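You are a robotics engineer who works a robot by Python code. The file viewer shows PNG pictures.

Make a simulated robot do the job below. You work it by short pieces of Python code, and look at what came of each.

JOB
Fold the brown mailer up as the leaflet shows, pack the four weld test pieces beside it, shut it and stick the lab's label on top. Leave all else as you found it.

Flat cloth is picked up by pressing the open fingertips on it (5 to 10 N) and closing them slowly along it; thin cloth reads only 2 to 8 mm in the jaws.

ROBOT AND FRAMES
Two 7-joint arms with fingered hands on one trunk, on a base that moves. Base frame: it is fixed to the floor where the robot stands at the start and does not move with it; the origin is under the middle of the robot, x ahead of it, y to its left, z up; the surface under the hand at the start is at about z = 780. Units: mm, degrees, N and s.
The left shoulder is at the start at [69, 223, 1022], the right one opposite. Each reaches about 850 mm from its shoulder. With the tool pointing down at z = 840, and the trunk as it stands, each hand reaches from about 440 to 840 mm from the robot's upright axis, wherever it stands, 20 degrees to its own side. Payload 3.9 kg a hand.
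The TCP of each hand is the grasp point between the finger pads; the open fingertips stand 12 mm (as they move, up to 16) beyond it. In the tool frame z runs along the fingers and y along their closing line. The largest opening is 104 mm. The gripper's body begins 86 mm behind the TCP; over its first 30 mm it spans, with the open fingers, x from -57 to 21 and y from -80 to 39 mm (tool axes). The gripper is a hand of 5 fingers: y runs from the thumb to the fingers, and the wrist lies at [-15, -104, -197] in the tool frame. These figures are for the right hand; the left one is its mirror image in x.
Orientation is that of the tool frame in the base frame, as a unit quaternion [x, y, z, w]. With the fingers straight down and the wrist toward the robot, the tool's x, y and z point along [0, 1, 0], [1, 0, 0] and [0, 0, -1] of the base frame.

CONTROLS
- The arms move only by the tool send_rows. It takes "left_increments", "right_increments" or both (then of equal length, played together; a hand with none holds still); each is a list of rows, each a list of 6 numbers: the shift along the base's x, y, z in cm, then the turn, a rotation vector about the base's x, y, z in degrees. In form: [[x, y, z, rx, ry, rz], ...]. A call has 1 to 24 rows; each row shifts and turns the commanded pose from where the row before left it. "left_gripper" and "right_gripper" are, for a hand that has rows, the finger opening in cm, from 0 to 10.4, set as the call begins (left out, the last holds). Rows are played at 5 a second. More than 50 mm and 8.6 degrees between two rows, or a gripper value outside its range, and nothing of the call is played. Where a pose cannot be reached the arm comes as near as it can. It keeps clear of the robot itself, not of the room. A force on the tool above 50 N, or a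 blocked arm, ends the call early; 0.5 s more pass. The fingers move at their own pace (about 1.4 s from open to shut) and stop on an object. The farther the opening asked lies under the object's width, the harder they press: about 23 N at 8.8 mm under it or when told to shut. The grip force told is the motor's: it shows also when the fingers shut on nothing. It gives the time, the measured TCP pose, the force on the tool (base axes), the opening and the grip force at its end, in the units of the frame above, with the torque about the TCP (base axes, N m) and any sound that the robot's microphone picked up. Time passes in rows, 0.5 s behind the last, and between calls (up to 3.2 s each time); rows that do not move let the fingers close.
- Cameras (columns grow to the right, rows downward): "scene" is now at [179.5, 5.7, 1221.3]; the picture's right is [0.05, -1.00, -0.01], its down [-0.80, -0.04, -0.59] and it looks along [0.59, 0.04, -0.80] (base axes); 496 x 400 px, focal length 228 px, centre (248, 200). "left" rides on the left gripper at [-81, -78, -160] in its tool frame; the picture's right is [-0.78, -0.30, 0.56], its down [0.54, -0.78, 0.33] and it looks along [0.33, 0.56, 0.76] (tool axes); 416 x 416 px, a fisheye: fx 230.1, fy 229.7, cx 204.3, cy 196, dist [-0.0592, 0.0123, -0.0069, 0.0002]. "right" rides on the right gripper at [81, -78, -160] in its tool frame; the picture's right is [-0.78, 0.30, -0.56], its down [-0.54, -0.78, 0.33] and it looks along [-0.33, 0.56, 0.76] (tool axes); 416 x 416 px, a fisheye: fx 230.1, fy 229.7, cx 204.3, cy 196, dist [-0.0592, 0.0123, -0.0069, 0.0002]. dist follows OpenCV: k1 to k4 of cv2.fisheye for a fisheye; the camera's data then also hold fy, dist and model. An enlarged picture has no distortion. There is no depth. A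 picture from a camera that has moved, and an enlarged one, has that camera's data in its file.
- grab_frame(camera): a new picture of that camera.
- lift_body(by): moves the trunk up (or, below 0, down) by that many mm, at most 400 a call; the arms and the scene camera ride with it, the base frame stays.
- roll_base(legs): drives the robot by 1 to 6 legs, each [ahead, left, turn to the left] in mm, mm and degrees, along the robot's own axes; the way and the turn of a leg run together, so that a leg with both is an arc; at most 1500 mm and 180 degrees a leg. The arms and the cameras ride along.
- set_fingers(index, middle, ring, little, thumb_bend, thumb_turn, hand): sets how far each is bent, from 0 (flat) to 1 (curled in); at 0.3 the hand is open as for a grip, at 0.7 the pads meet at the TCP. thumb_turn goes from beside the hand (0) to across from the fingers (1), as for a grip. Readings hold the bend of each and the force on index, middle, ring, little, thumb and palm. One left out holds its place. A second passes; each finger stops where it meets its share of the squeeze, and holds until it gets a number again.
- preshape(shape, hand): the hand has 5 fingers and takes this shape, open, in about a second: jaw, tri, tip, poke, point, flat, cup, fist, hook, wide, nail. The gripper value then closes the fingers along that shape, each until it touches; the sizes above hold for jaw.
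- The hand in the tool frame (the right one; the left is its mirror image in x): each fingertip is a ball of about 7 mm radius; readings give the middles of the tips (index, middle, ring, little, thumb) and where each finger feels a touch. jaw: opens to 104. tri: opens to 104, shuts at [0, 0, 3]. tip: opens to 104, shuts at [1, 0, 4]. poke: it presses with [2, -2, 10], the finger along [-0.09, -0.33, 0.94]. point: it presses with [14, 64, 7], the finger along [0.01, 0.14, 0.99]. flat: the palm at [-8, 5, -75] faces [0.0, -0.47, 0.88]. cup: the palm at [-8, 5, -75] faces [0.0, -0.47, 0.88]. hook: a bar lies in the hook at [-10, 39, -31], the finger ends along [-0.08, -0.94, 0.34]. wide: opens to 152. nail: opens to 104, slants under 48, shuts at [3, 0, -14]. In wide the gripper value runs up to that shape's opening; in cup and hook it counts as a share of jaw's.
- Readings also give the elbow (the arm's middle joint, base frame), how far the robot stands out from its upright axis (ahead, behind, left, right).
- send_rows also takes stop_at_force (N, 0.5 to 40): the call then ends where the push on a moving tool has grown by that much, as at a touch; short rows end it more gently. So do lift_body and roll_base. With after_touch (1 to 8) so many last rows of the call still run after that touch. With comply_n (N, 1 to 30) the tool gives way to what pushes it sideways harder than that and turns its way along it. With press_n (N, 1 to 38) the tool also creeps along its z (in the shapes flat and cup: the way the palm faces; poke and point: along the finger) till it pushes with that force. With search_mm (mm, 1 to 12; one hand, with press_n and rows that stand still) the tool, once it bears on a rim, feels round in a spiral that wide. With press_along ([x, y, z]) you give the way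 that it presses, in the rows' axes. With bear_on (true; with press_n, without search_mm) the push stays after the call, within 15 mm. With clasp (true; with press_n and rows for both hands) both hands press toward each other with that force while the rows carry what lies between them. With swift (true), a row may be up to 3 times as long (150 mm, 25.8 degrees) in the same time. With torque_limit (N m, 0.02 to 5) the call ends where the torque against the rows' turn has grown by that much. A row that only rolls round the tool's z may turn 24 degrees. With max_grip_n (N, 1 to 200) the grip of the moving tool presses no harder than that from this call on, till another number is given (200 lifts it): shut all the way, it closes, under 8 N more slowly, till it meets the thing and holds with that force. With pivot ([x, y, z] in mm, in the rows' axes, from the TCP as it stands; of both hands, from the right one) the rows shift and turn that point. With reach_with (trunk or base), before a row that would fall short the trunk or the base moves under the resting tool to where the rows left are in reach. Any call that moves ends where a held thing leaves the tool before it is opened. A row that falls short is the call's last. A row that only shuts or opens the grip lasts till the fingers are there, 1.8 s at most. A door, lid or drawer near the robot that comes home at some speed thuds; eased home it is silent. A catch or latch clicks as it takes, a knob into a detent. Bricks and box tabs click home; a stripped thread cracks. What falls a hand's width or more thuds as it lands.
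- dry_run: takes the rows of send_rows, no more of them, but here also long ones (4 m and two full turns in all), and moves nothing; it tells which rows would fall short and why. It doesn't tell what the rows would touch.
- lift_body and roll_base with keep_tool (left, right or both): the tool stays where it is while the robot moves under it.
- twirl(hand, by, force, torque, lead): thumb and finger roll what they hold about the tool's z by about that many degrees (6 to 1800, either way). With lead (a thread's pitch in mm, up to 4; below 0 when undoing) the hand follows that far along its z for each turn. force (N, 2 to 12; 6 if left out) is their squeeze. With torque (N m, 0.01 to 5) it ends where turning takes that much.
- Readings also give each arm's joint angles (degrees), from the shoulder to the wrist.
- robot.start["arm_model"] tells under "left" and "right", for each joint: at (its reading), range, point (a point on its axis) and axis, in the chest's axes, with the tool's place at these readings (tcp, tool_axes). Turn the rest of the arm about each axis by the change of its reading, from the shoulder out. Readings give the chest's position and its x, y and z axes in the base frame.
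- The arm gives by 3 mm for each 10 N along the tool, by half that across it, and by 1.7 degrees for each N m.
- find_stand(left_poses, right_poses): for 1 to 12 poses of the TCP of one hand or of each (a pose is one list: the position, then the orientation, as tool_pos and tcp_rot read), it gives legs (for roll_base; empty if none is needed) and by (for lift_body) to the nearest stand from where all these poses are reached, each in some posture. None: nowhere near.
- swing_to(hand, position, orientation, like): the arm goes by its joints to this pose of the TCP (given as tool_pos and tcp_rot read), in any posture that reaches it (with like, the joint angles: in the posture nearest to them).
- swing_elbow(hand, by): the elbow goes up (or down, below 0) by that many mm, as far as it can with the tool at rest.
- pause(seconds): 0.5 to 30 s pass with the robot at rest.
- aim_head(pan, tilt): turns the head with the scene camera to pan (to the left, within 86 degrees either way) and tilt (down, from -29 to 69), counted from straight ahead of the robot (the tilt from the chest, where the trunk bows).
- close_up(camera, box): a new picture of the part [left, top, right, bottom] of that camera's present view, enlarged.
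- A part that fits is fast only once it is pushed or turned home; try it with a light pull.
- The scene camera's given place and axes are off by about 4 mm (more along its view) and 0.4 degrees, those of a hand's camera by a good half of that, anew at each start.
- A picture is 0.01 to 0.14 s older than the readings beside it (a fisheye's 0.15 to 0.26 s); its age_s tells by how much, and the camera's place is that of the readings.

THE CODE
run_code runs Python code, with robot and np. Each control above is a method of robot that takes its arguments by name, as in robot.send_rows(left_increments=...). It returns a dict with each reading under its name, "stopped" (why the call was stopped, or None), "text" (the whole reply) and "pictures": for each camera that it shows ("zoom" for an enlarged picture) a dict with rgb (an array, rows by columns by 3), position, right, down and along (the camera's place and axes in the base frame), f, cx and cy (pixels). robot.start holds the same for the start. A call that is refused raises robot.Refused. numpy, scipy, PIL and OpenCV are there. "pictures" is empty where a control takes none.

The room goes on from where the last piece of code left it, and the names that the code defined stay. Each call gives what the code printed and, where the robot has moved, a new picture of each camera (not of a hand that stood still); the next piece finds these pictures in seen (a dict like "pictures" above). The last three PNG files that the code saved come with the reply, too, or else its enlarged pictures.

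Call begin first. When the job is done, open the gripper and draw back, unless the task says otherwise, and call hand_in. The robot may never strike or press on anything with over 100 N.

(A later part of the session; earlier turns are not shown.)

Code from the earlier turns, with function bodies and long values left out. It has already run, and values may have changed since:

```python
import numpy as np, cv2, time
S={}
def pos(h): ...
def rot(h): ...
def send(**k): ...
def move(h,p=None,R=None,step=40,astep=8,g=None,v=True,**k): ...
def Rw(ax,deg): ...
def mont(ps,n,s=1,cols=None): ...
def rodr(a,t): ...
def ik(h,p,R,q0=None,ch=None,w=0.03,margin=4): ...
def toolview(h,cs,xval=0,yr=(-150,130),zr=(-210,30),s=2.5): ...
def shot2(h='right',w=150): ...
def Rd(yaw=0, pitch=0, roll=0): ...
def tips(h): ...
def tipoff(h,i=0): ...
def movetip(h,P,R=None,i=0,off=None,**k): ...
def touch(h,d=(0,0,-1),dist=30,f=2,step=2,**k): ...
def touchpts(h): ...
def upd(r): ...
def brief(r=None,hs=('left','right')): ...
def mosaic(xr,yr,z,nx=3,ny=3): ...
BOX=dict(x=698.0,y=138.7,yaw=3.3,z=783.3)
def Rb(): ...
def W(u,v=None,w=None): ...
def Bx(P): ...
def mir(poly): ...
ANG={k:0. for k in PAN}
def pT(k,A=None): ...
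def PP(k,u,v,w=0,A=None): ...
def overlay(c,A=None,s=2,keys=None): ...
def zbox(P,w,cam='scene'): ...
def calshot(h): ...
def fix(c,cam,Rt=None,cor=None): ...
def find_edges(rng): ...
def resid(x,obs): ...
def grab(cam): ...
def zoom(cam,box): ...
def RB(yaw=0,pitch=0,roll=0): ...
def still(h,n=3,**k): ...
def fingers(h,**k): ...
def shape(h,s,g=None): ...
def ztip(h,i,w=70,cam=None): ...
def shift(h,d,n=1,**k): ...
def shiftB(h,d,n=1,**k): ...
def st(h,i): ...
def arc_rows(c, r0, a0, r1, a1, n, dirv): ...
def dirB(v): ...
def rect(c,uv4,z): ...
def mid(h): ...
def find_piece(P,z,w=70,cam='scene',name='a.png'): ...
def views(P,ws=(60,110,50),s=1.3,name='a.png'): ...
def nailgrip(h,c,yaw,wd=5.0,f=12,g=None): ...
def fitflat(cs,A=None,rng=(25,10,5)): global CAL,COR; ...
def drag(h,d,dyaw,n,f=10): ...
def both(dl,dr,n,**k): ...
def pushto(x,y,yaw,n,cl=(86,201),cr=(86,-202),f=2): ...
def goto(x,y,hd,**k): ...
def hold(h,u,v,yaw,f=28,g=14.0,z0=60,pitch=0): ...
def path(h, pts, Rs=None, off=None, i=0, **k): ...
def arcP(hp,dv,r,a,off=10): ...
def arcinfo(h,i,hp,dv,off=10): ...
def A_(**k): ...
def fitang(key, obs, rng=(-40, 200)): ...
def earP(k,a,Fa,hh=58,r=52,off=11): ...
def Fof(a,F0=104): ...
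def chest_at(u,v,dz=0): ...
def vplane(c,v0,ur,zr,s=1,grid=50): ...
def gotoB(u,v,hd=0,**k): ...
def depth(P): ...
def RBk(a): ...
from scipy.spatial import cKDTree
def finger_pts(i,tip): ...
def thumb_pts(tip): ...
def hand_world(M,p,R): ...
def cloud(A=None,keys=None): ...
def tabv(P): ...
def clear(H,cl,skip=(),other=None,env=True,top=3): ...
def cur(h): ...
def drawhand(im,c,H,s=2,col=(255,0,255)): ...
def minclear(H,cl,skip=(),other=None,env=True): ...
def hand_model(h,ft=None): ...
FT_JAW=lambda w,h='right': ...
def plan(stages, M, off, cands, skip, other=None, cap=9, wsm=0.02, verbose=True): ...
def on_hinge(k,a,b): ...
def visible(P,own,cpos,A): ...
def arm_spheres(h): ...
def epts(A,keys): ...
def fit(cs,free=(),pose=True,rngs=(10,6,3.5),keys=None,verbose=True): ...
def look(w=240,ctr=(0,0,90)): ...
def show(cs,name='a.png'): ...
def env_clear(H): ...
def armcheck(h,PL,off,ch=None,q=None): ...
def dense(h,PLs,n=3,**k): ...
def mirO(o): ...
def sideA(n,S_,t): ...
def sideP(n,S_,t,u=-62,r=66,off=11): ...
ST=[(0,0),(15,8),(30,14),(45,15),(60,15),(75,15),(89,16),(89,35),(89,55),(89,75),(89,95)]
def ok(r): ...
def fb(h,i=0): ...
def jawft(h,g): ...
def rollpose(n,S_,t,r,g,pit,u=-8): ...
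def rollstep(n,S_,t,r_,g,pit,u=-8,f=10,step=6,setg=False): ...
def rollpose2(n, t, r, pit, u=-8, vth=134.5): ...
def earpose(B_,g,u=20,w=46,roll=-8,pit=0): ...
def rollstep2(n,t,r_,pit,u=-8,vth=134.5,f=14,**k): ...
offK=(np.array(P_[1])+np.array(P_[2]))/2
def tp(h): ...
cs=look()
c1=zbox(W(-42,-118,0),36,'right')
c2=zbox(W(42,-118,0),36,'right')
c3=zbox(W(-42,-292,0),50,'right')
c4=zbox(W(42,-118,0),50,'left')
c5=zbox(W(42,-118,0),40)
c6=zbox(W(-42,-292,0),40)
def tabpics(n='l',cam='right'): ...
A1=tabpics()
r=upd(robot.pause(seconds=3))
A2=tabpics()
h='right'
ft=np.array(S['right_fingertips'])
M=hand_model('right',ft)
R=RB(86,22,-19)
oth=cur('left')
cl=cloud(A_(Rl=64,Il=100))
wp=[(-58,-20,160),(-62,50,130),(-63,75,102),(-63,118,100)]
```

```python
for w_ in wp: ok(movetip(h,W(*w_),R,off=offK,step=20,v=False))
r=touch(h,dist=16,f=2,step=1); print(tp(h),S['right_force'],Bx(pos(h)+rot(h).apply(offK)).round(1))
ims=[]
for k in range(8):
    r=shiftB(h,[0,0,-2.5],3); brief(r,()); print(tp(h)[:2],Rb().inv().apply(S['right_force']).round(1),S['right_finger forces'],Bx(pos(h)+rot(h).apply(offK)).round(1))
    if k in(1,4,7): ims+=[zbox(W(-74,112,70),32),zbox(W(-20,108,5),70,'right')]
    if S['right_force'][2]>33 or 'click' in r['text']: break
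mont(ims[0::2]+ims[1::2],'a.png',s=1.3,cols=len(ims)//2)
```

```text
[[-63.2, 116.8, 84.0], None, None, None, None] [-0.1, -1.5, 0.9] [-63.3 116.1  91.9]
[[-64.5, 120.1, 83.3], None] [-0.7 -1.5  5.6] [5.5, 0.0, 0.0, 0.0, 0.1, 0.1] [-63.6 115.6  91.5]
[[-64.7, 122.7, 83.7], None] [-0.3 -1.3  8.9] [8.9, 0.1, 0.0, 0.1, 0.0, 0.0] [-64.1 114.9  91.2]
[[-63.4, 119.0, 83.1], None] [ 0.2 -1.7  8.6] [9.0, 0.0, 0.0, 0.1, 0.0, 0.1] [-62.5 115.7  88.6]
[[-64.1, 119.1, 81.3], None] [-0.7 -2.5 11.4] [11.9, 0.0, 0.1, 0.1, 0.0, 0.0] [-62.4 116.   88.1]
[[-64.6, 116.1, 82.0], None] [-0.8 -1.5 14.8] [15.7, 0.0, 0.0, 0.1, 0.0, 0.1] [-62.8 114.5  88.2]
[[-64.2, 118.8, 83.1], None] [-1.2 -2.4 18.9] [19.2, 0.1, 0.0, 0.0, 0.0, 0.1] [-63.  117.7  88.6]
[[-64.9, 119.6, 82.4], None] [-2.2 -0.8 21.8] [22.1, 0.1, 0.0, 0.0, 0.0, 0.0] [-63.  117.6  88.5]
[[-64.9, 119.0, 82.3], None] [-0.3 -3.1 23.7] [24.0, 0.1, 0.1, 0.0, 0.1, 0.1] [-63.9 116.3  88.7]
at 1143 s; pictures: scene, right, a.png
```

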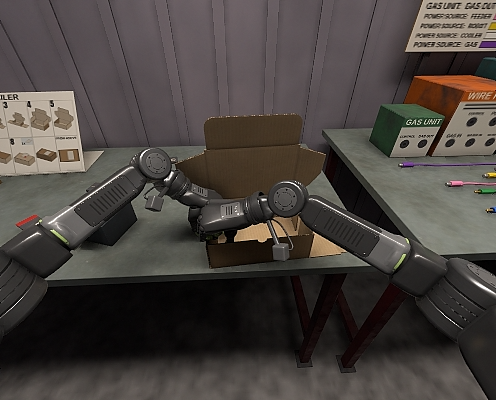

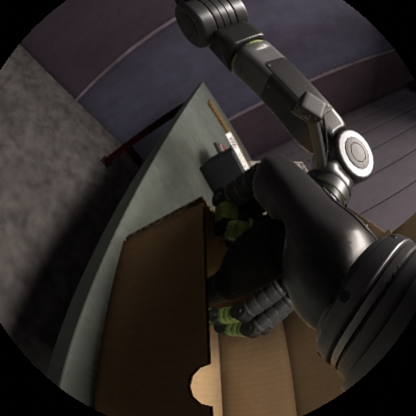

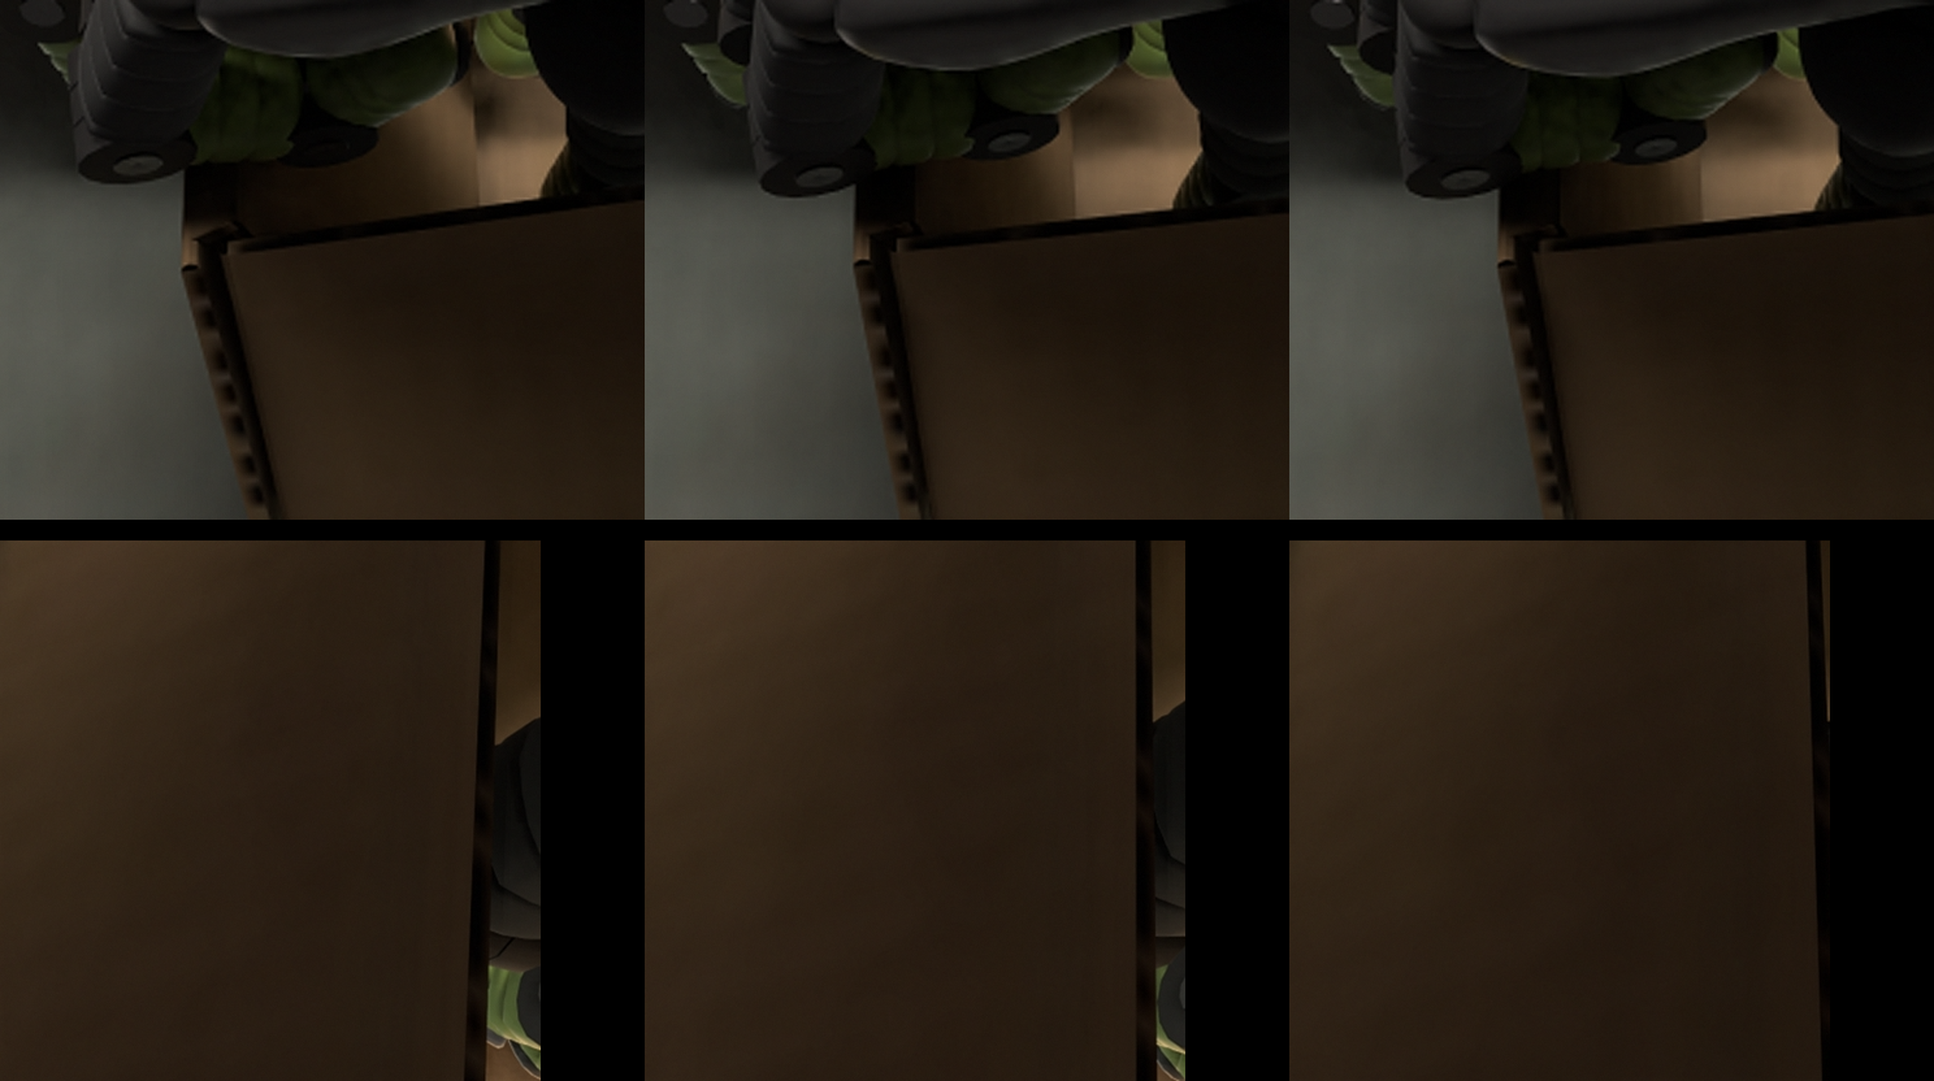

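```python
r=still('left',8,left_gripper=0.0,max_grip_n=9); brief(r,('left',)); print(tp('left'),tp('right')[0],S['right_force'])
a1=zbox(W(-74,112,70),32)
if 'click' not in r['text']:
    r=still('left',6,left_gripper=0.0,max_grip_n=200); brief(r,('left',)); print(tp('left'),tp('right')[0],S['right_force'])
a2=zbox(W(-74,112,70),32); mont([a1,a2],'a.png',s=1.5)
```

```text
left pos [511.3 167.2 809.5] tip [507.7 154.4 804.3] F [-1.2, 2.3, 1.6] gap 11.1 ff [5.5, 1.5, 1.1, 0.4, 9.6, 0.1] J [88, 26, -65, 63, 100, -75, -51] touch [array([505.7, 159.8, 803.8]), array([523.5, 163.8, 804.6]), array([539.8, 169.2, 808. ]), array([552.4, 175.8, 819.9]), array([508.4, 179.7, 805.1])]
[[8.5, 109.1, 20.5], [26.7, 108.3, 21.3], [43.8, 109.2, 24.7], [57.7, 112.3, 36.6], [16.3, 127.6, 21.8]] [-65.1, 120.4, 83.0] [0.5, -3.1, 24.8]
left pos [510.6 168.6 808.8] tip [511.8 160.5 804.7] F [-3.4, 4.0, 1.0] gap 8.5 ff [13.4, 4.6, 1.0, 0.3, 21.9, 0.1] J [88, 26, -65, 63, 100, -76, -51] touch [array([510.3, 164.9, 804.9]), array([520.9, 167.1, 806. ]), array([537.2, 172. , 809.1]), None, array([509.5, 180.9, 806.1])]
[[14.2, 112.8, 21.6], [25.0, 112.2, 22.7], [42.1, 112.6, 25.8], None, [17.7, 128.5, 22.8]] [-64.7, 124.0, 84.5] [0.4, -3.5, 23.3]
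at 1147 s; pictures: scene, right, left, a.png
```

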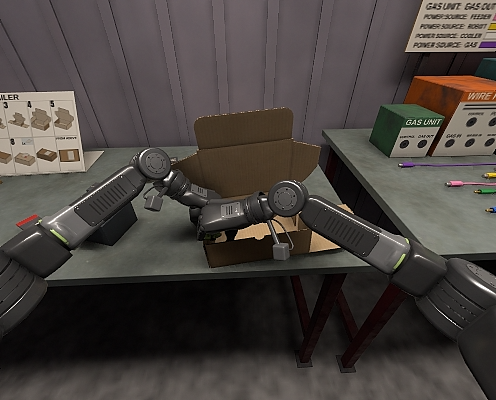

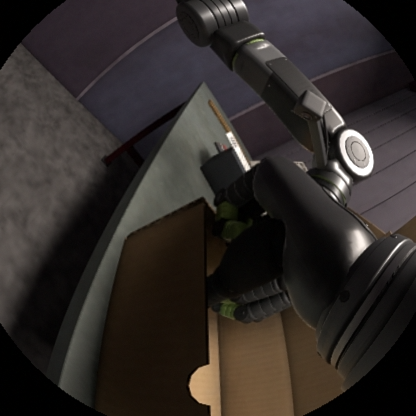

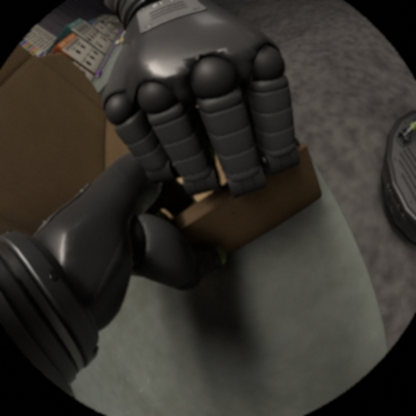

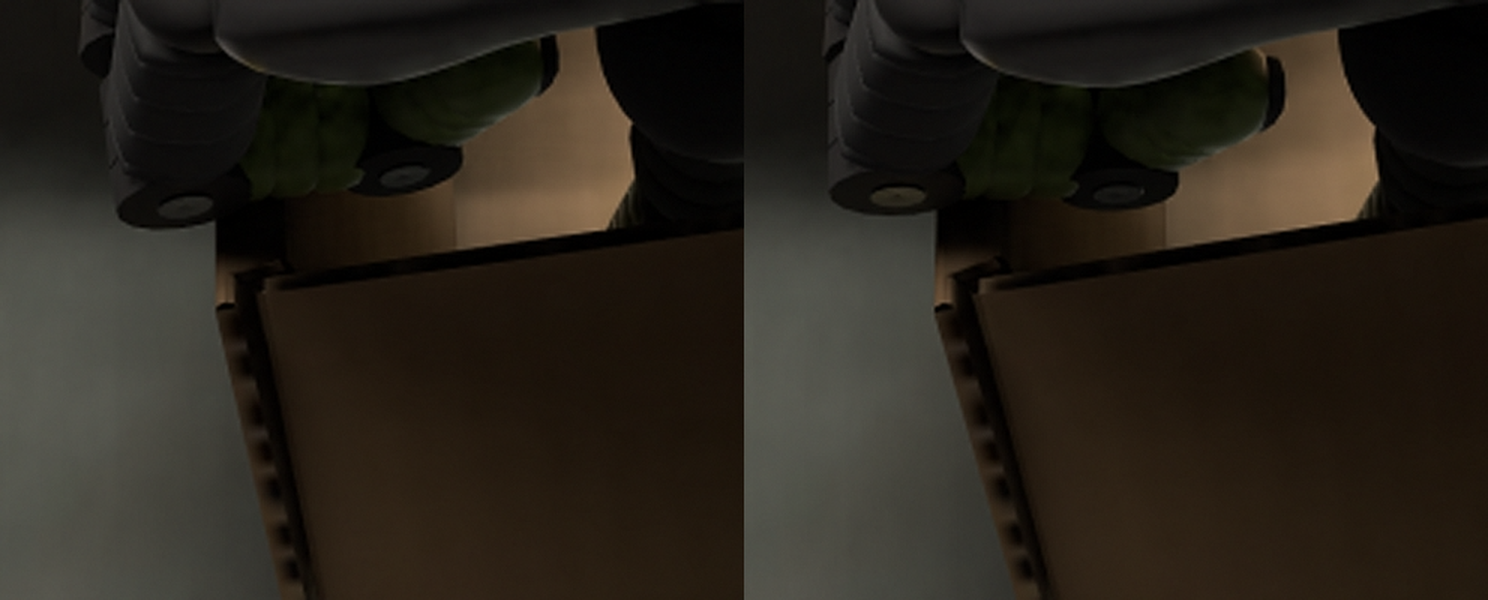

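```python
def thick():
    t=tp('left'); f=[x for x in t[:3] if x]; 
    return None if not f or not t[4] else (round(np.mean([x[1] for x in f]),1),t[4][1])
for d in ([0,-3,0],[0,-3,0],[0,-1,3],[0,0,3],[0,0,2.5],[0,0,2.5]):
    r=shiftB('right',d,3); brief(r,()); print(d,thick(),S['left_finger_gap'],tp('right')[0],Rb().inv().apply(S['right_force']).round(1),Rb().inv().apply(S['left_force']).round(1))
    t=thick()
    if 'click' in r['text'] or (t and t[1]-t[0]<10): break
a1=zbox(W(-74,112,70),32); a2=zbox(W(0,0,70),200); mont([a1,a2],'a.png',s=1.5)
```

```text
[0, -3, 0] (np.float64(113.6), 126.0) 6.9 [-62.8, 119.5, 83.7] [ 0.1 -4.1 24.2] [-0.5  3.  -0.2]
  | heard: click, click
[0, -3, 0] (np.float64(112.0), 121.4) 6.2 [-64.9, 114.3, 82.1] [-2.  -1.4 20.9] [-0.8  2.1  0.2]
at 1150 s; pictures: scene, right, a.png
```

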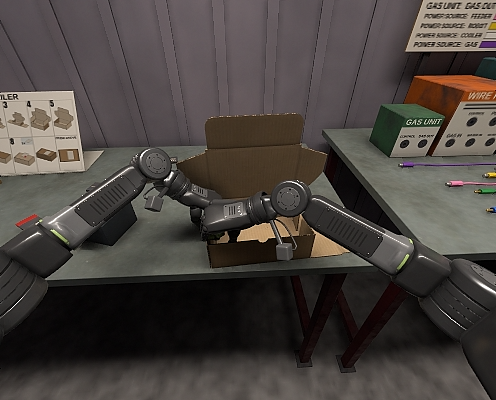

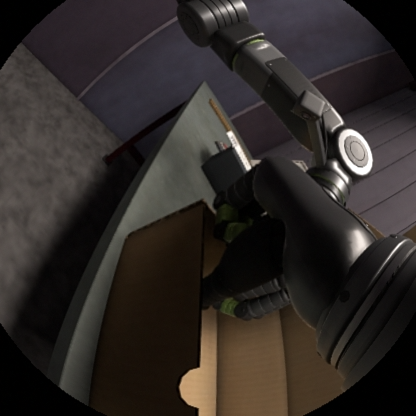

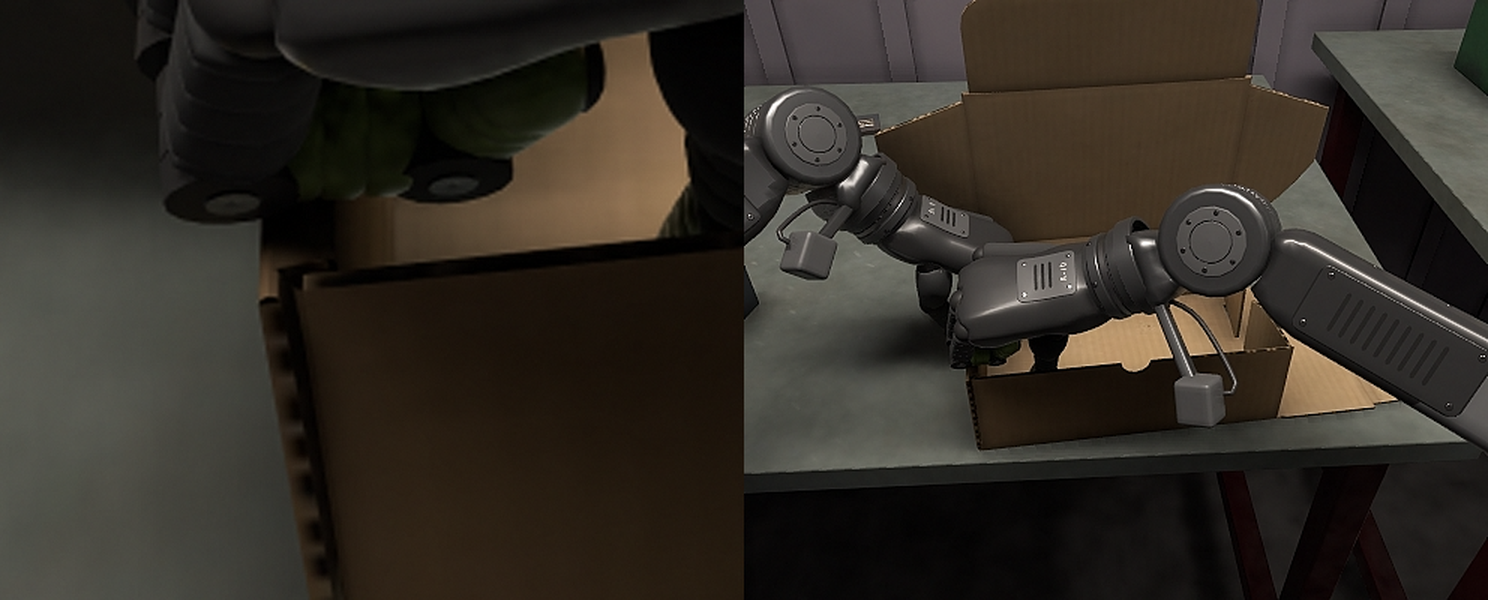

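```python
h='right'
r=shiftB(h,[0,0,28],8); brief(r,())
r=still('left',6,left_gripper=4.5); brief(r,('left',))
ok(movetip(h,W(-61,60,130),rot(h),off=offK,v=False)); ok(movetip(h,W(-55,-60,170),RB(86,10,-10),off=offK,v=False)); shape(h,'jaw',4.0)
ok(move(h,W(5,-75,105),RB(80,-5,-12),v=False))
cs=look(); ANG.update(Sl=90,Rl=90,Il=90); fit(cs,[],rngs=(15,8)); fit(cs,['B','L','F','Sl'])
mont(tabpics(),'a.png',s=1.3)
```

```text
left pos [512.7 168.8 808.9] tip [513.7 138.2 805.5] F [0.2, 0.4, 0.2] gap 44.6 ff [0.0, 0.1, 0.0, 0.0, 0.1, 0.1] J [88, 26, -65, 64, 100, -75, -50] touch None
n 409 med 1.21 {'x': 535.7, 'y': 51.5, 'yaw': 19.2, 'z': 783.3} {}
n 411 med 0.74 {'x': 536.9, 'y': 51.5, 'yaw': 19.0, 'z': 783.3} {'B': 87.1, 'L': 10.7, 'F': 89.9, 'Sl': 89.1}
at 1162 s; pictures: scene, right, left, a.png
```

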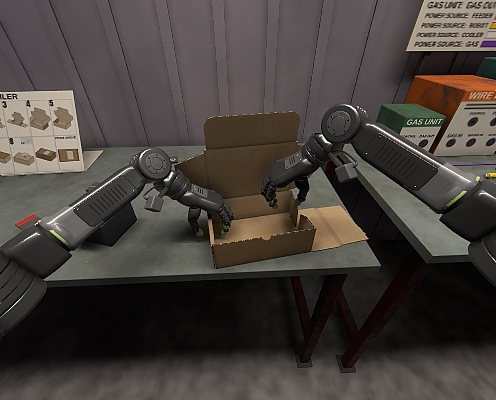

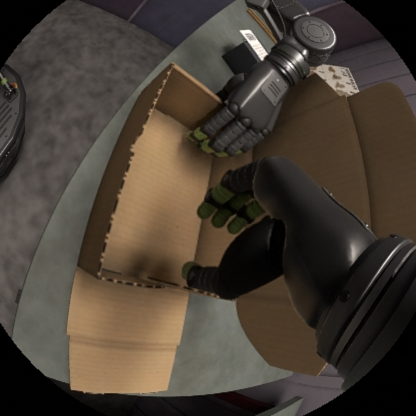

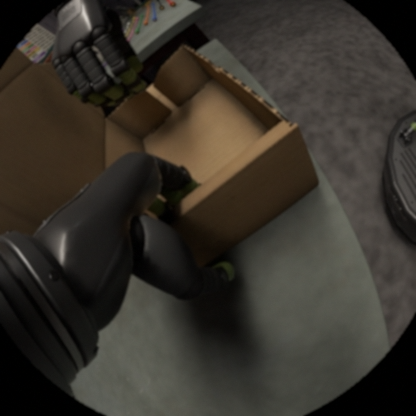

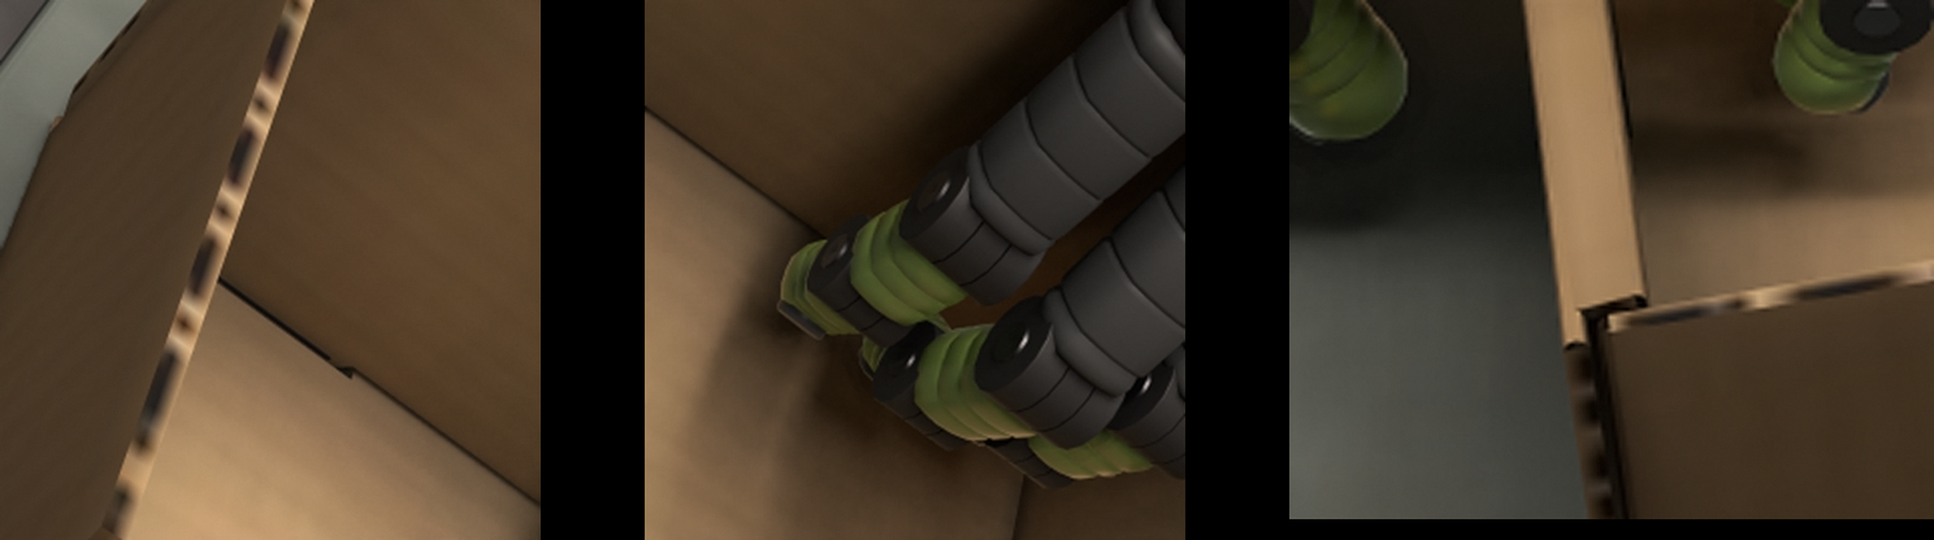

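```python
def carry(x1,y1,yaw1,n=20,hs=('left','right'),dz=0,**k):
    x0,y0,yaw0=BOX['x'],BOX['y'],BOX['yaw']; rows={}
    for h in hs:
        rel=pos(h)-[x0,y0,0]; prev=pos(h); rows[h+'_increments']=[]
        for t in np.linspace(0,1,n+1)[1:]:
            s_=t*t*(3-2*t); s0=(t-1/n)**2*(3-2*(t-1/n))
            p=Rw([0,0,1],(yaw1-yaw0)*s_).apply(rel)+[x0+(x1-x0)*s_,y0+(y1-y0)*s_,dz*s_]
            rows[h+'_increments'].append([float(x) for x in np.r_[(p-prev)/10,0,0,(yaw1-yaw0)*(s_-s0)]]); prev=p
    r=send(**rows,**k); BOX.update(x=x1,y=y1,yaw=yaw1); brief(r,hs); return r
fit(cs,['EBr','EFr'])
ok(move('left',W(0,120,40),RB(-90,0),step=10,v=False))
ok(move('right',W(22,-115.5,105),RB(92,0,-12),v=False)); ok(move('right',W(22,-115.5,48),RB(92,0,-12),step=12,v=False))
r=send(left_increments=[[0.]*6]*6,right_increments=[[0.]*6]*6,left_gripper=0.,right_gripper=0.,max_grip_n=15); brief(r)
carry(442,126,12.5,n=24)
cs=look(); fit(cs,[],rngs=(15,8)); fit(cs,['B','L','F']); show(cs); print(depth(W(0,0,0)),tabv(W(0,0,0)),depth(W(-62,-277,0)))
```

```text
n 407 med 0.74 {'x': 536.8, 'y': 51.5, 'yaw': 19.0, 'z': 783.3} {'EBr': 95.4, 'EFr': 93.8}
left pos [497.2 164.3 823.8] tip [494.  155.3 820.5] F [0.1, -1.7, 0.3] gap 5.3 ff [6.3, 3.8, 3.7, 1.1, 13.8, 0.0] J [89, 29, -66, 72, 96, -74, -40] touch [array([490.5, 158.8, 820.6]), array([508.6, 164. , 819.7]), array([524.7, 170.4, 822.9]), array([538.6, 175.2, 836.1]), array([494.4, 169.5, 821.1])]
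right pos [593.8 -50.4 831.4] tip [586.1 -48.4 826. ] F [0.2, 1.9, 0.1] gap 0.0 ff [9.1, 2.8, 2.8, 0.8, 14.2, 0.0] J [96, 19, -66, 39, 106, -85, -90] touch [array([587.9, -51.2, 826.2]), array([604. , -47.4, 830.7]), array([619. , -42.8, 836.9]), array([630.7, -39.3, 851.6]), array([595.3, -52.9, 828.6])]
left pos [414.7 244.1 823.4] tip [410.5 235.1 818.6] F [0.1, -1.5, 1.2] gap 5.0 ff [6.1, 3.5, 5.8, 1.0, 14.4, 0.0] J [84, 46, -62, 89, 104, -78, -46] touch [array([409. , 239.1, 818.3]), array([426.4, 243.4, 819. ]), array([443.9, 248. , 823.5]), array([456.3, 250.1, 835.1]), array([413.6, 251. , 820.6])]
right pos [488.1  18.9 831.8] tip [482.1  22.4 826.4] F [-0.5, 1.6, -0.1] gap 0.0 ff [8.7, 2.4, 3.1, 1.3, 13.6, 0.0] J [92, 30, -71, 82, 100, -70, -54] touch [array([482.2,  17.2, 826.3]), array([498.5,  20.5, 831.5]), array([514.3,  23.6, 837.3]), array([526.7,  26.9, 852.8]), array([489.1,  16.3, 828.1])]
n 423 med 0.96 {'x': 439.7, 'y': 128.4, 'yaw': 12.9, 'z': 783.3} {}
n 413 med 0.53 {'x': 439.0, 'y': 128.3, 'yaw': 13.0, 'z': 783.3} {'B': 85.8, 'L': 11.7, 'F': 90.3}
29.310376062381643 382.92961994116786 -17.596009160198243
at 1174 s; pictures: scene, right, left, a.png
```

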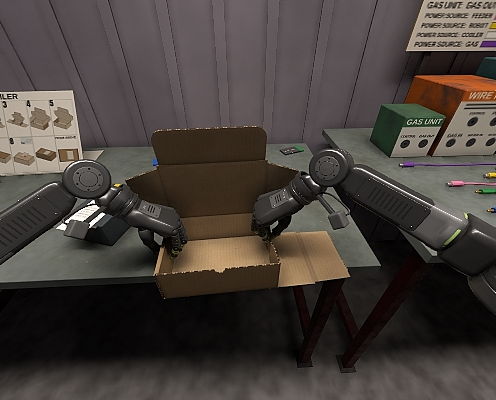

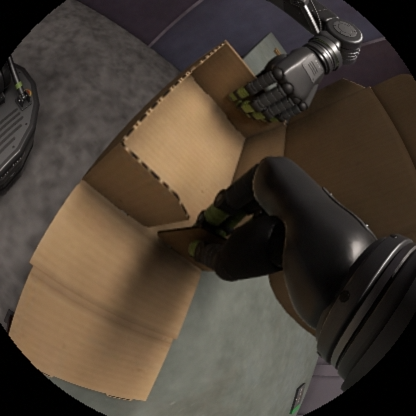

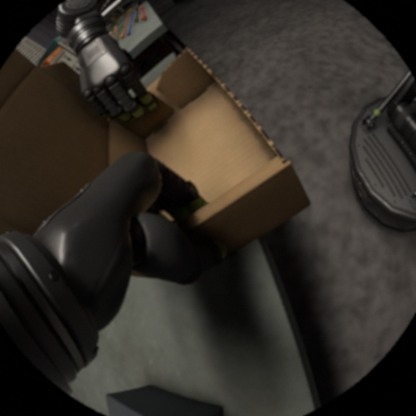

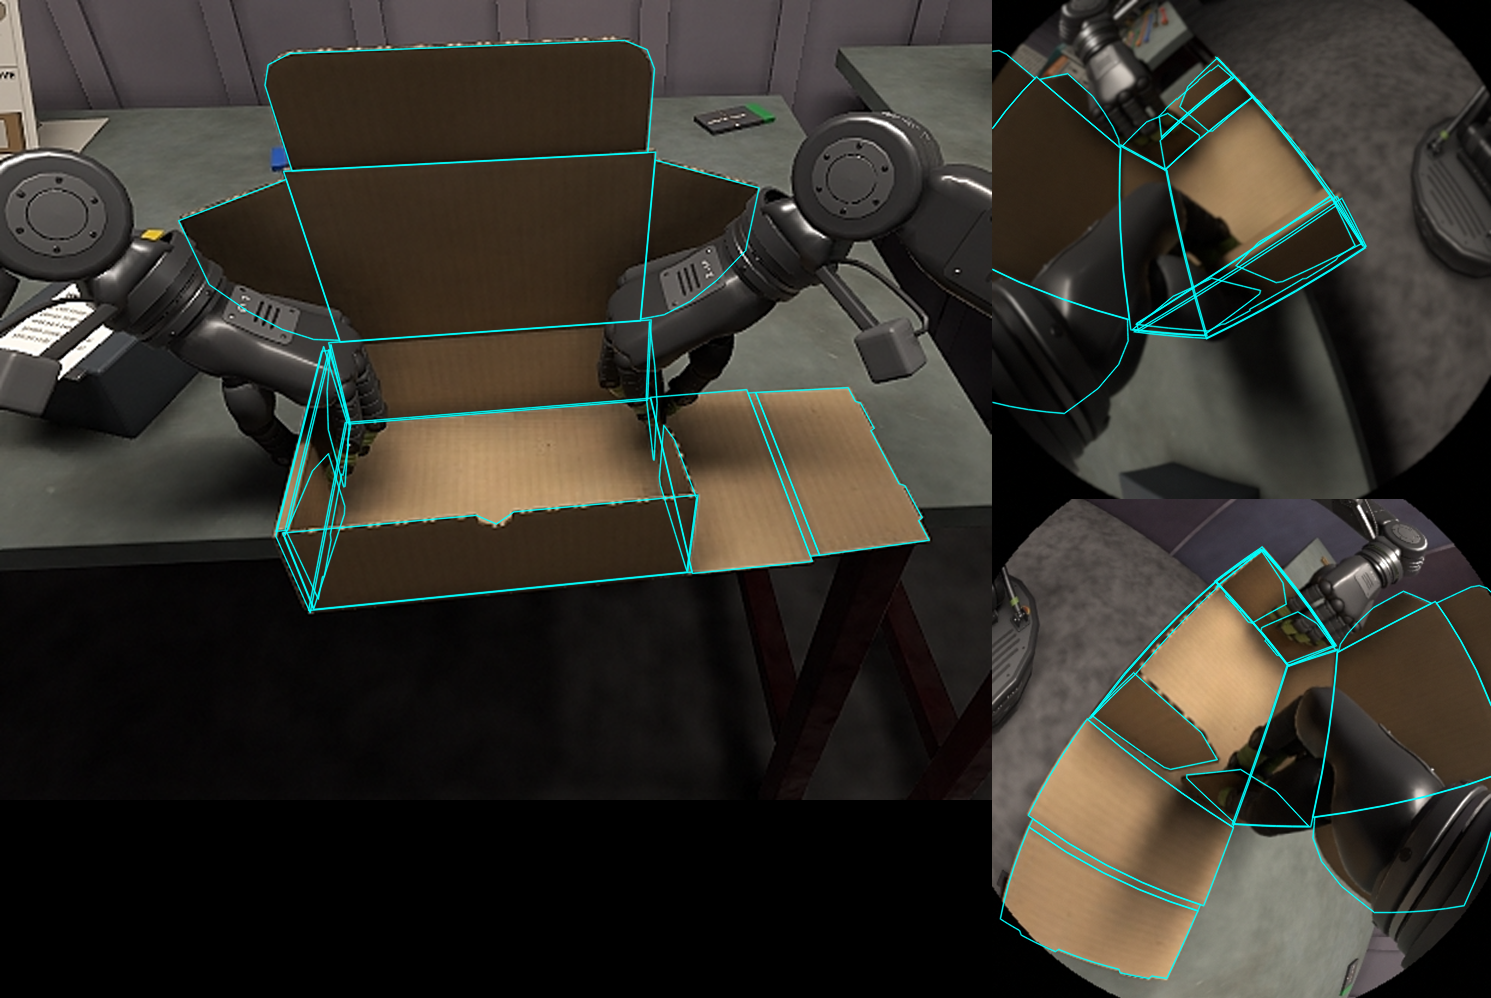

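```python
carry(441,128,10.5,n=5)
still('left',5,left_gripper=4.5,max_grip_n=200)
r=shiftB('right',[-2.5,0,-4],3,stop_at_force=9); fb('right',1)
ok(shiftB('left',[0,0,75],4)); still('left',3,left_gripper=5.5)
fit(look(),['B','L','F'])
hold('left',0,45,-88,f=24,z0=115)
still('right',4,right_gripper=3.0,max_grip_n=200); ok(shiftB('right',[-15,0,75],5))
cs=look(); fit(cs,['B','L','F','EBr','EFr']); show(cs); print(depth(W(0,0,0)),depth(W(-62,-277,0)))
```

```text
left pos [421.8 244.2 824.2] tip [417.2 235.4 819.4] F [-0.4, -2.6, 0.4] gap 5.0 ff [5.9, 3.4, 6.2, 1.3, 14.6, 0.0] J [85, 44, -62, 86, 104, -80, -50] touch [array([416.6, 240.2, 820. ]), array([432.5, 243.1, 820.2]), array([450.5, 246.6, 824.8]), array([464. , 248.3, 835.8]), array([420.1, 250.8, 820.8])]
right pos [483.4  16.8 832.2] tip [477.3  19.8 827. ] F [0.2, 1.5, 0.0] gap 0.0 ff [8.7, 2.6, 2.8, 2.0, 13.7, 0.0] J [92, 32, -71, 85, 98, -68, -50] touch [array([476.4,  15.7, 826.4]), array([494.5,  19.2, 831.4]), array([510.1,  20. , 838.1]), array([522.2,  21.9, 852.5]), array([484. ,  14.2, 829.2])]
tip [  31.2 -112.    47.4] F [-1.2  0.8  4. ] ff [9.8, 3.1, 2.0, 0.1, 13.9, 0.0]
n 448 med 0.64 {'x': 441.8, 'y': 125.7, 'yaw': 9.6, 'z': 783.3} {'B': 87.3, 'L': 11.2, 'F': 90.6}
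left pos [430.6 166.6 794.5] tip [431.9 131.5 790.4] F [-2.6, 2.0, 23.6] gap 55.7 ff [8.0, 1.8, 0.0, 0.1, 13.8, 0.1] J [83, 36, -65, 87, 98, -73, -42] touch [array([428.5, 129.6, 782.8]), array([446.5, 134.6, 782.6]), None, None, array([418. , 204.8, 782. ])]
n 455 med 0.6 {'x': 443.0, 'y': 125.6, 'yaw': 9.3, 'z': 783.3} {'B': 88.2, 'L': 11.3, 'F': 90.6, 'EBr': 93.7, 'EFr': 94.5}
32.781617864776145 -31.884412415816286
at 1192 s; pictures: scene, right, left, a.png
```

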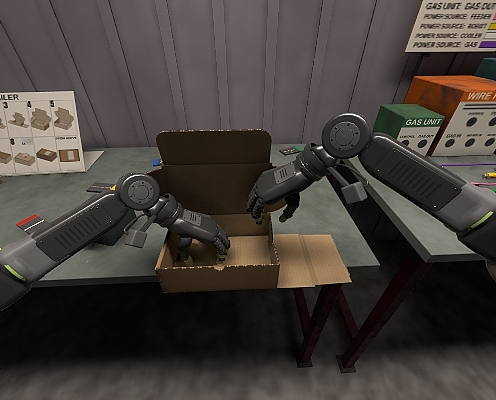

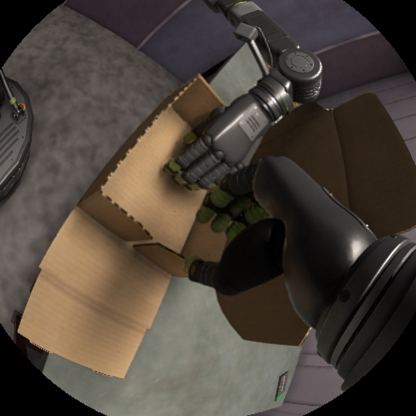

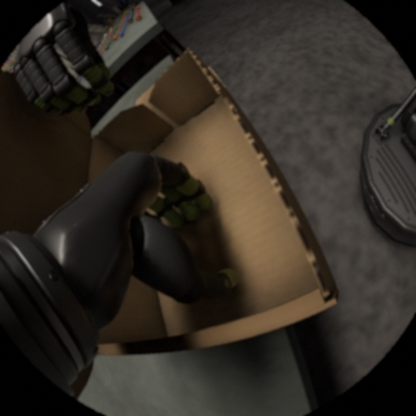

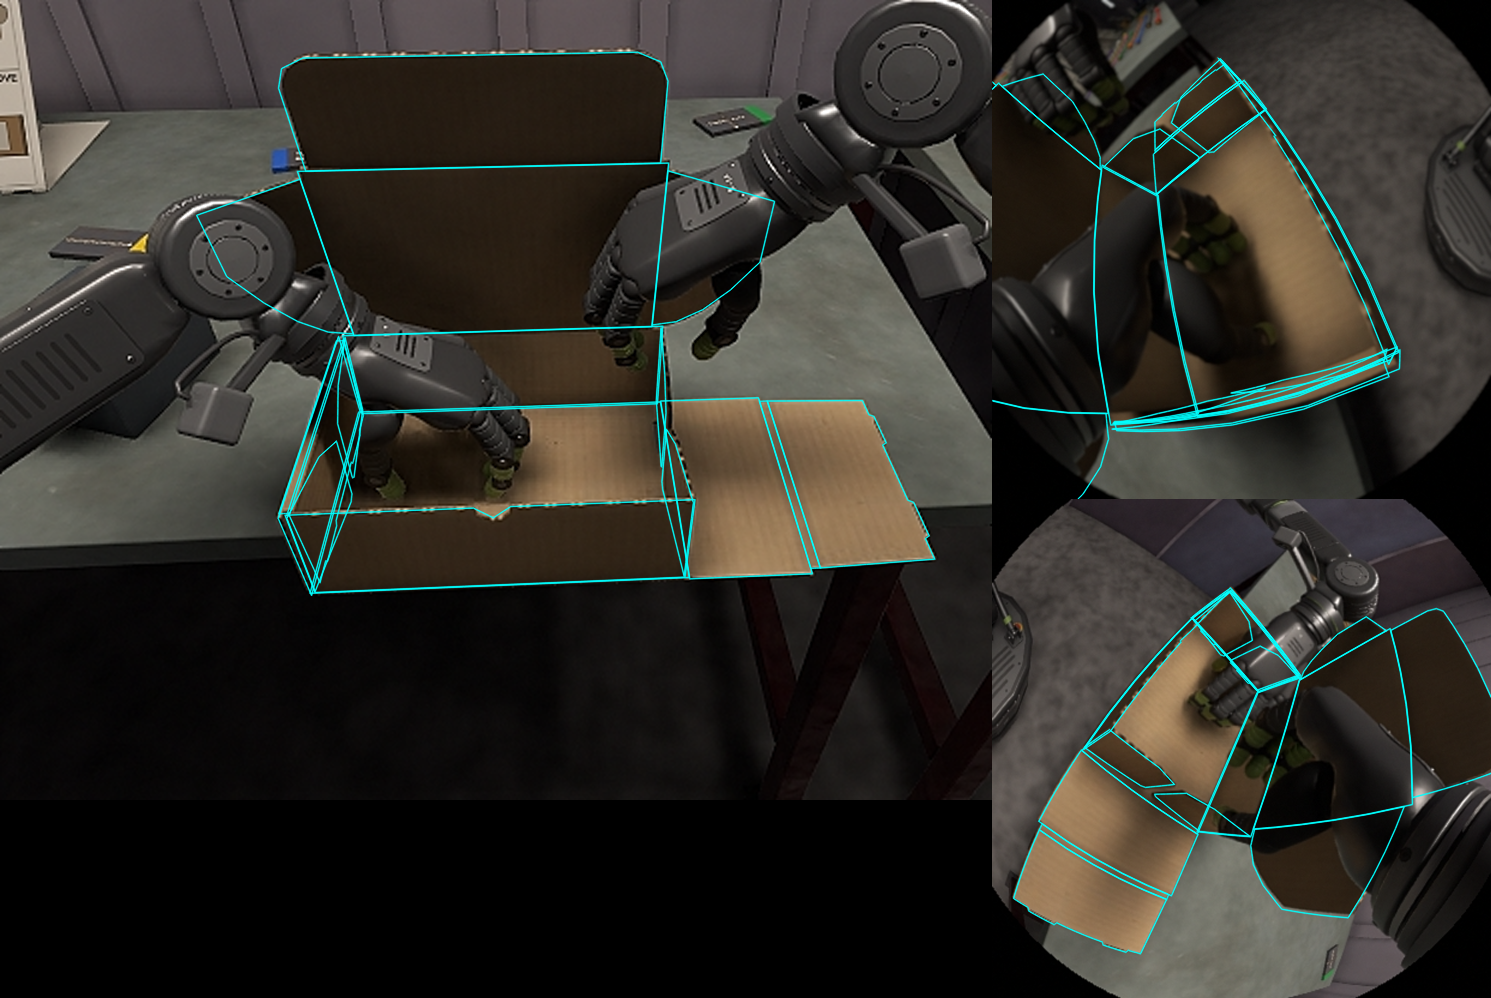

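```python
h='right'
ok(move(h,W(-110,-250,110),RB(40,20,0),v=False))
shape(h,'nail',5.7); fingers(h,index=1.0); fingers(h,index=1.0); fingers(h,index=1.0)
ft=np.array(S['right_fingertips']); print(ft); M=hand_model(h,ft); offT=ft[4].copy()
oth=cur('left'); O=(cKDTree(oth[:,:3]),oth)
stages=[(cloud(A_(**sideA('r',S_,t))),(lambda c,S_=S_,t=t: sideP('r',S_,t))) for S_,t in ST]
cands=[(y,p,r_) for y in (-10,5,20) for p in (30,40,50) for r_ in (-15,0,15)]
PL=plan(stages,M,offT,cands,skip=(43,),other=O,cap=8)
armcheck(h,PL,offT)
```

```text
[[  5.8  -6.4 -57.6]
 [ -9.6  -3.3 -46.7]
 [-24.7  -7.  -55.1]
 [-36.9  -8.4 -61.6]
 [  0.4 -36.1  -8.7]]
[ 20.  50. -15.] [ -62. -277.  -11.] [('t2-Ir', 4.2), ('i2-Ir', 22.2), ('i3-Ir', 22.7)]
[ 20.  50. -15.] [ -62. -273.   39.] [('t2-Ir', 5.0), ('t1-Ir', 23.1), ('i2-Ir', 24.4)]
[ 20.  50. -15.] [ -62. -254.   82.] [('t2-Ir', 5.4), ('m2-Ir', 19.8), ('m3-Ir', 20.3)]
[ 20.  50. -15.] [ -62. -227.  114.] [('t2-Ir', 5.5), ('m2-Ir', 18.0), ('m3-Ir', 18.5)]
[20. 50.  0.] [ -62. -193.  137.] [('t2-Ir', 5.0), ('m2-Ir', 19.9), ('i2-Ir', 20.4)]
[20. 40. 15.] [ -62. -155.  150.] [('t2-Ir', 5.5), ('i2-Ir', 23.4), ('m2-Ir', 23.5)]
[20. 30. 15.] [ -62. -117.  153.] [('t2-Ir', 7.1), ('m2-Ir', 23.8), ('m3-Ir', 24.3)]
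[20. 30. 15.] [-62. -94. 147.] [('t2-Ir', 8.7), ('t3-o_palm', 109.9), ('t2-table', 156.6)]
[20. 30. 15.] [-62. -74. 133.] [('t2-Ir', 9.6), ('t3-o_palm', 88.2), ('t2-table', 143.4)]
[20. 30. 15.] [-62. -60. 114.] [('t2-Ir', 9.5), ('t3-o_i1', 71.0), ('t2-table', 124.9)]
[20. 30. 15.] [-62. -54.  90.] [('t2-Ir', 8.5), ('i1-o_palm', 58.4), ('t2-table', 103.7)]
[  7.  38.  -9. 127.  18. -24.   5.] 0.0 [  22. -412.  757.] {'table': 174, 'neigh': 119, 'disp': 593}
[ 13.  39.  -8. 132.  20. -33.   7.] 0.0 [  48. -417.  764.] {'table': 193, 'neigh': 122, 'disp': 589}
[ 21.  38. -10. 136.  20. -44.   9.] 0.0 [  84. -404.  764.] {'table': 216, 'neigh': 143, 'disp': 573}
[ 30.  33. -14. 138.  18. -55.  10.] 0.0 [ 122. -378.  762.] {'table': 235, 'neigh': 162, 'disp': 552}
[ 35.  25. -14. 138.  20. -62.  19.] 0.0 [ 146. -333.  751.] {'table': 234, 'neigh': 166, 'disp': 539}
[ 44.  18. -15. 134.  25. -78.  29.] 0.0 [ 192. -287.  765.] {'table': 214, 'neigh': 155, 'disp': 520}
[ 54.  13. -21. 128.  26. -90.  32.] 0.0 [ 232. -251.  792.] {'table': 185, 'neigh': 137, 'disp': 487}
[ 54.  10. -25. 127.  22. -90.  33.] 0.0 [ 231. -237.  789.] {'table': 183, 'neigh': 144, 'disp': 466}
[ 52.   9. -28. 126.  18. -88.  34.] 0.0 [ 224. -227.  781.] {'table': 186, 'neigh': 155, 'disp': 444}
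[ 50.   8. -31. 126.  15. -85.  35.] 0.0 [ 212. -223.  771.] {'table': 188, 'neigh': 169, 'disp': 426}
[ 46.   8. -32. 125.  12. -81.  35.] 0.0 [ 197. -227.  759.] {'table': 189, 'neigh': 184, 'disp': 414}
at 1202 s; pictures: scene, right
```

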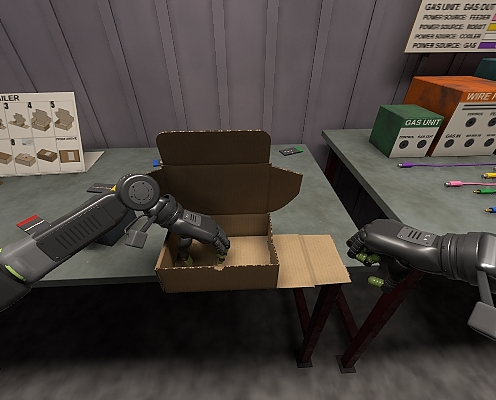

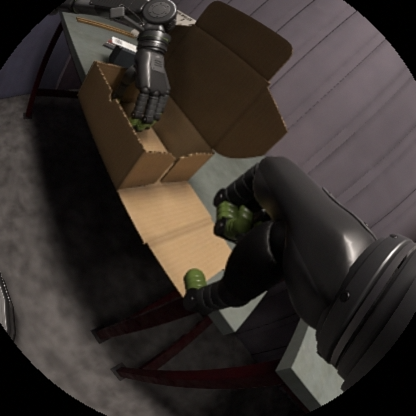

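```python
pits=[42,42,42,40,38,34,30,27,25,24,24]
PLr=[(sideP('r',S_,t),RB(10,p,0)) for (S_,t),p in zip(ST,pits)]
for (P,R),(cl,_) in zip(PLr,stages): print(Bx(P).round(),clear(hand_world(M,P-R.apply(offT),R),cl,skip=(43,),other=oth))
R=PLr[0][1]
ok(movetip(h,W(-125,-277,40),R,i=4,v=False)); ok(movetip(h,W(-115,-277,-17),R,i=4,v=False,step=20))
r=movetip(h,W(-60,-277,-17),R,i=4,v=False,step=8,stop_at_force=3); brief(r,(h,)); st(h,4)
c1=zbox(W(-62,-270,0),90); c2=zbox(W(-62,-270,0),150,'right'); mont([c1,c2],'a.png',s=1.5)
```

```text
[ -62. -277.  -11.] [('t2-Ir', 1.3), ('t1-Ir', 22.9), ('m2-Ir', 24.2)]
[ -62. -273.   39.] [('t2-Ir', 1.1), ('m2-Ir', 18.8), ('m3-Ir', 19.3)]
[ -62. -254.   82.] [('t2-Ir', 1.3), ('m2-Ir', 15.8), ('m3-Ir', 16.3)]
[ -62. -227.  114.] [('t2-Ir', 1.2), ('m2-Ir', 15.7), ('m3-Ir', 16.2)]
[ -62. -193.  137.] [('t2-Ir', 1.5), ('m2-Ir', 17.7), ('i2-Ir', 18.1)]
[ -62. -155.  150.] [('t2-Ir', 1.9), ('i2-Ir', 19.4), ('i3-Ir', 19.9)]
[ -62. -117.  153.] [('t2-Ir', 2.9), ('i2-Ir', 22.3), ('i3-Ir', 22.8)]
[-62. -94. 147.] [('t2-Ir', 4.9), ('t3-o_palm', 109.9), ('t2-table', 156.7)]
[-62. -74. 133.] [('t2-Ir', 7.3), ('t3-o_palm', 88.2), ('t2-table', 144.0)]
[-62. -60. 114.] [('t2-Ir', 9.1), ('i1-o_palm', 69.5), ('t2-table', 125.8)]
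[-62. -54.  90.] [('t2-F', 9.7), ('i1-o_palm', 49.2), ('t2-table', 104.5)]
  | right hand out of reach, approached as far as the arm can: row 4 (row 4: joint 4 at its end (1 is at the shoulder); short by 5.0 mm and 4.0 degrees)
left pos [431.1 165.1 793.8] tip [432.9 128.8 790.8] F [-0.4, 0.9, 22.6] gap 55.7 ff [6.0, 2.8, 0.0, 0.0, 14.6, 0.0] J [83, 36, -65, 87, 97, -73, -41] touch [array([428.9, 127. , 782.6]), array([445.7, 134.5, 783.1]), None, None, array([419.1, 204.6, 782.4])]
right pos [ 389.6 -152.4  855.9] tip [ 352.6 -164.4  900.7] F [0.1, 0.0, -0.3] gap 43.9 ff [0.1, 0.0, 0.0, 0.1, 0.0, 0.0] J [62, 84, -65, 144, 6, -40, 76] touch None
Traceback (most recent call last):
  File "code148", line 5, in <module>
    ok(movetip(h,W(-125,-277,40),R,i=4,v=False)); ok(movetip(h,W(-115,-277,-17),R,i=4,v=False,step=20))
    ~~^^^^^^^^^^^^^^^^^^^^^^^^^^^^^^^^^^^^^^^^^^
  File "code94", line 5, in ok
    brief(r); raise RuntimeError(r.get('stopped') or bad[0])
              ^^^^^^^^^^^^^^^^^^^^^^^^^^^^^^^^^^^^^^^^^^^^^^
RuntimeError: right hand out of reach, approached as far as the arm can: row 4 (row 4: joint 4 at its end (1 is at the shoulder); short by 5.0 mm and 4.0 degrees)
at 1203 s; pictures: scene, right
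```

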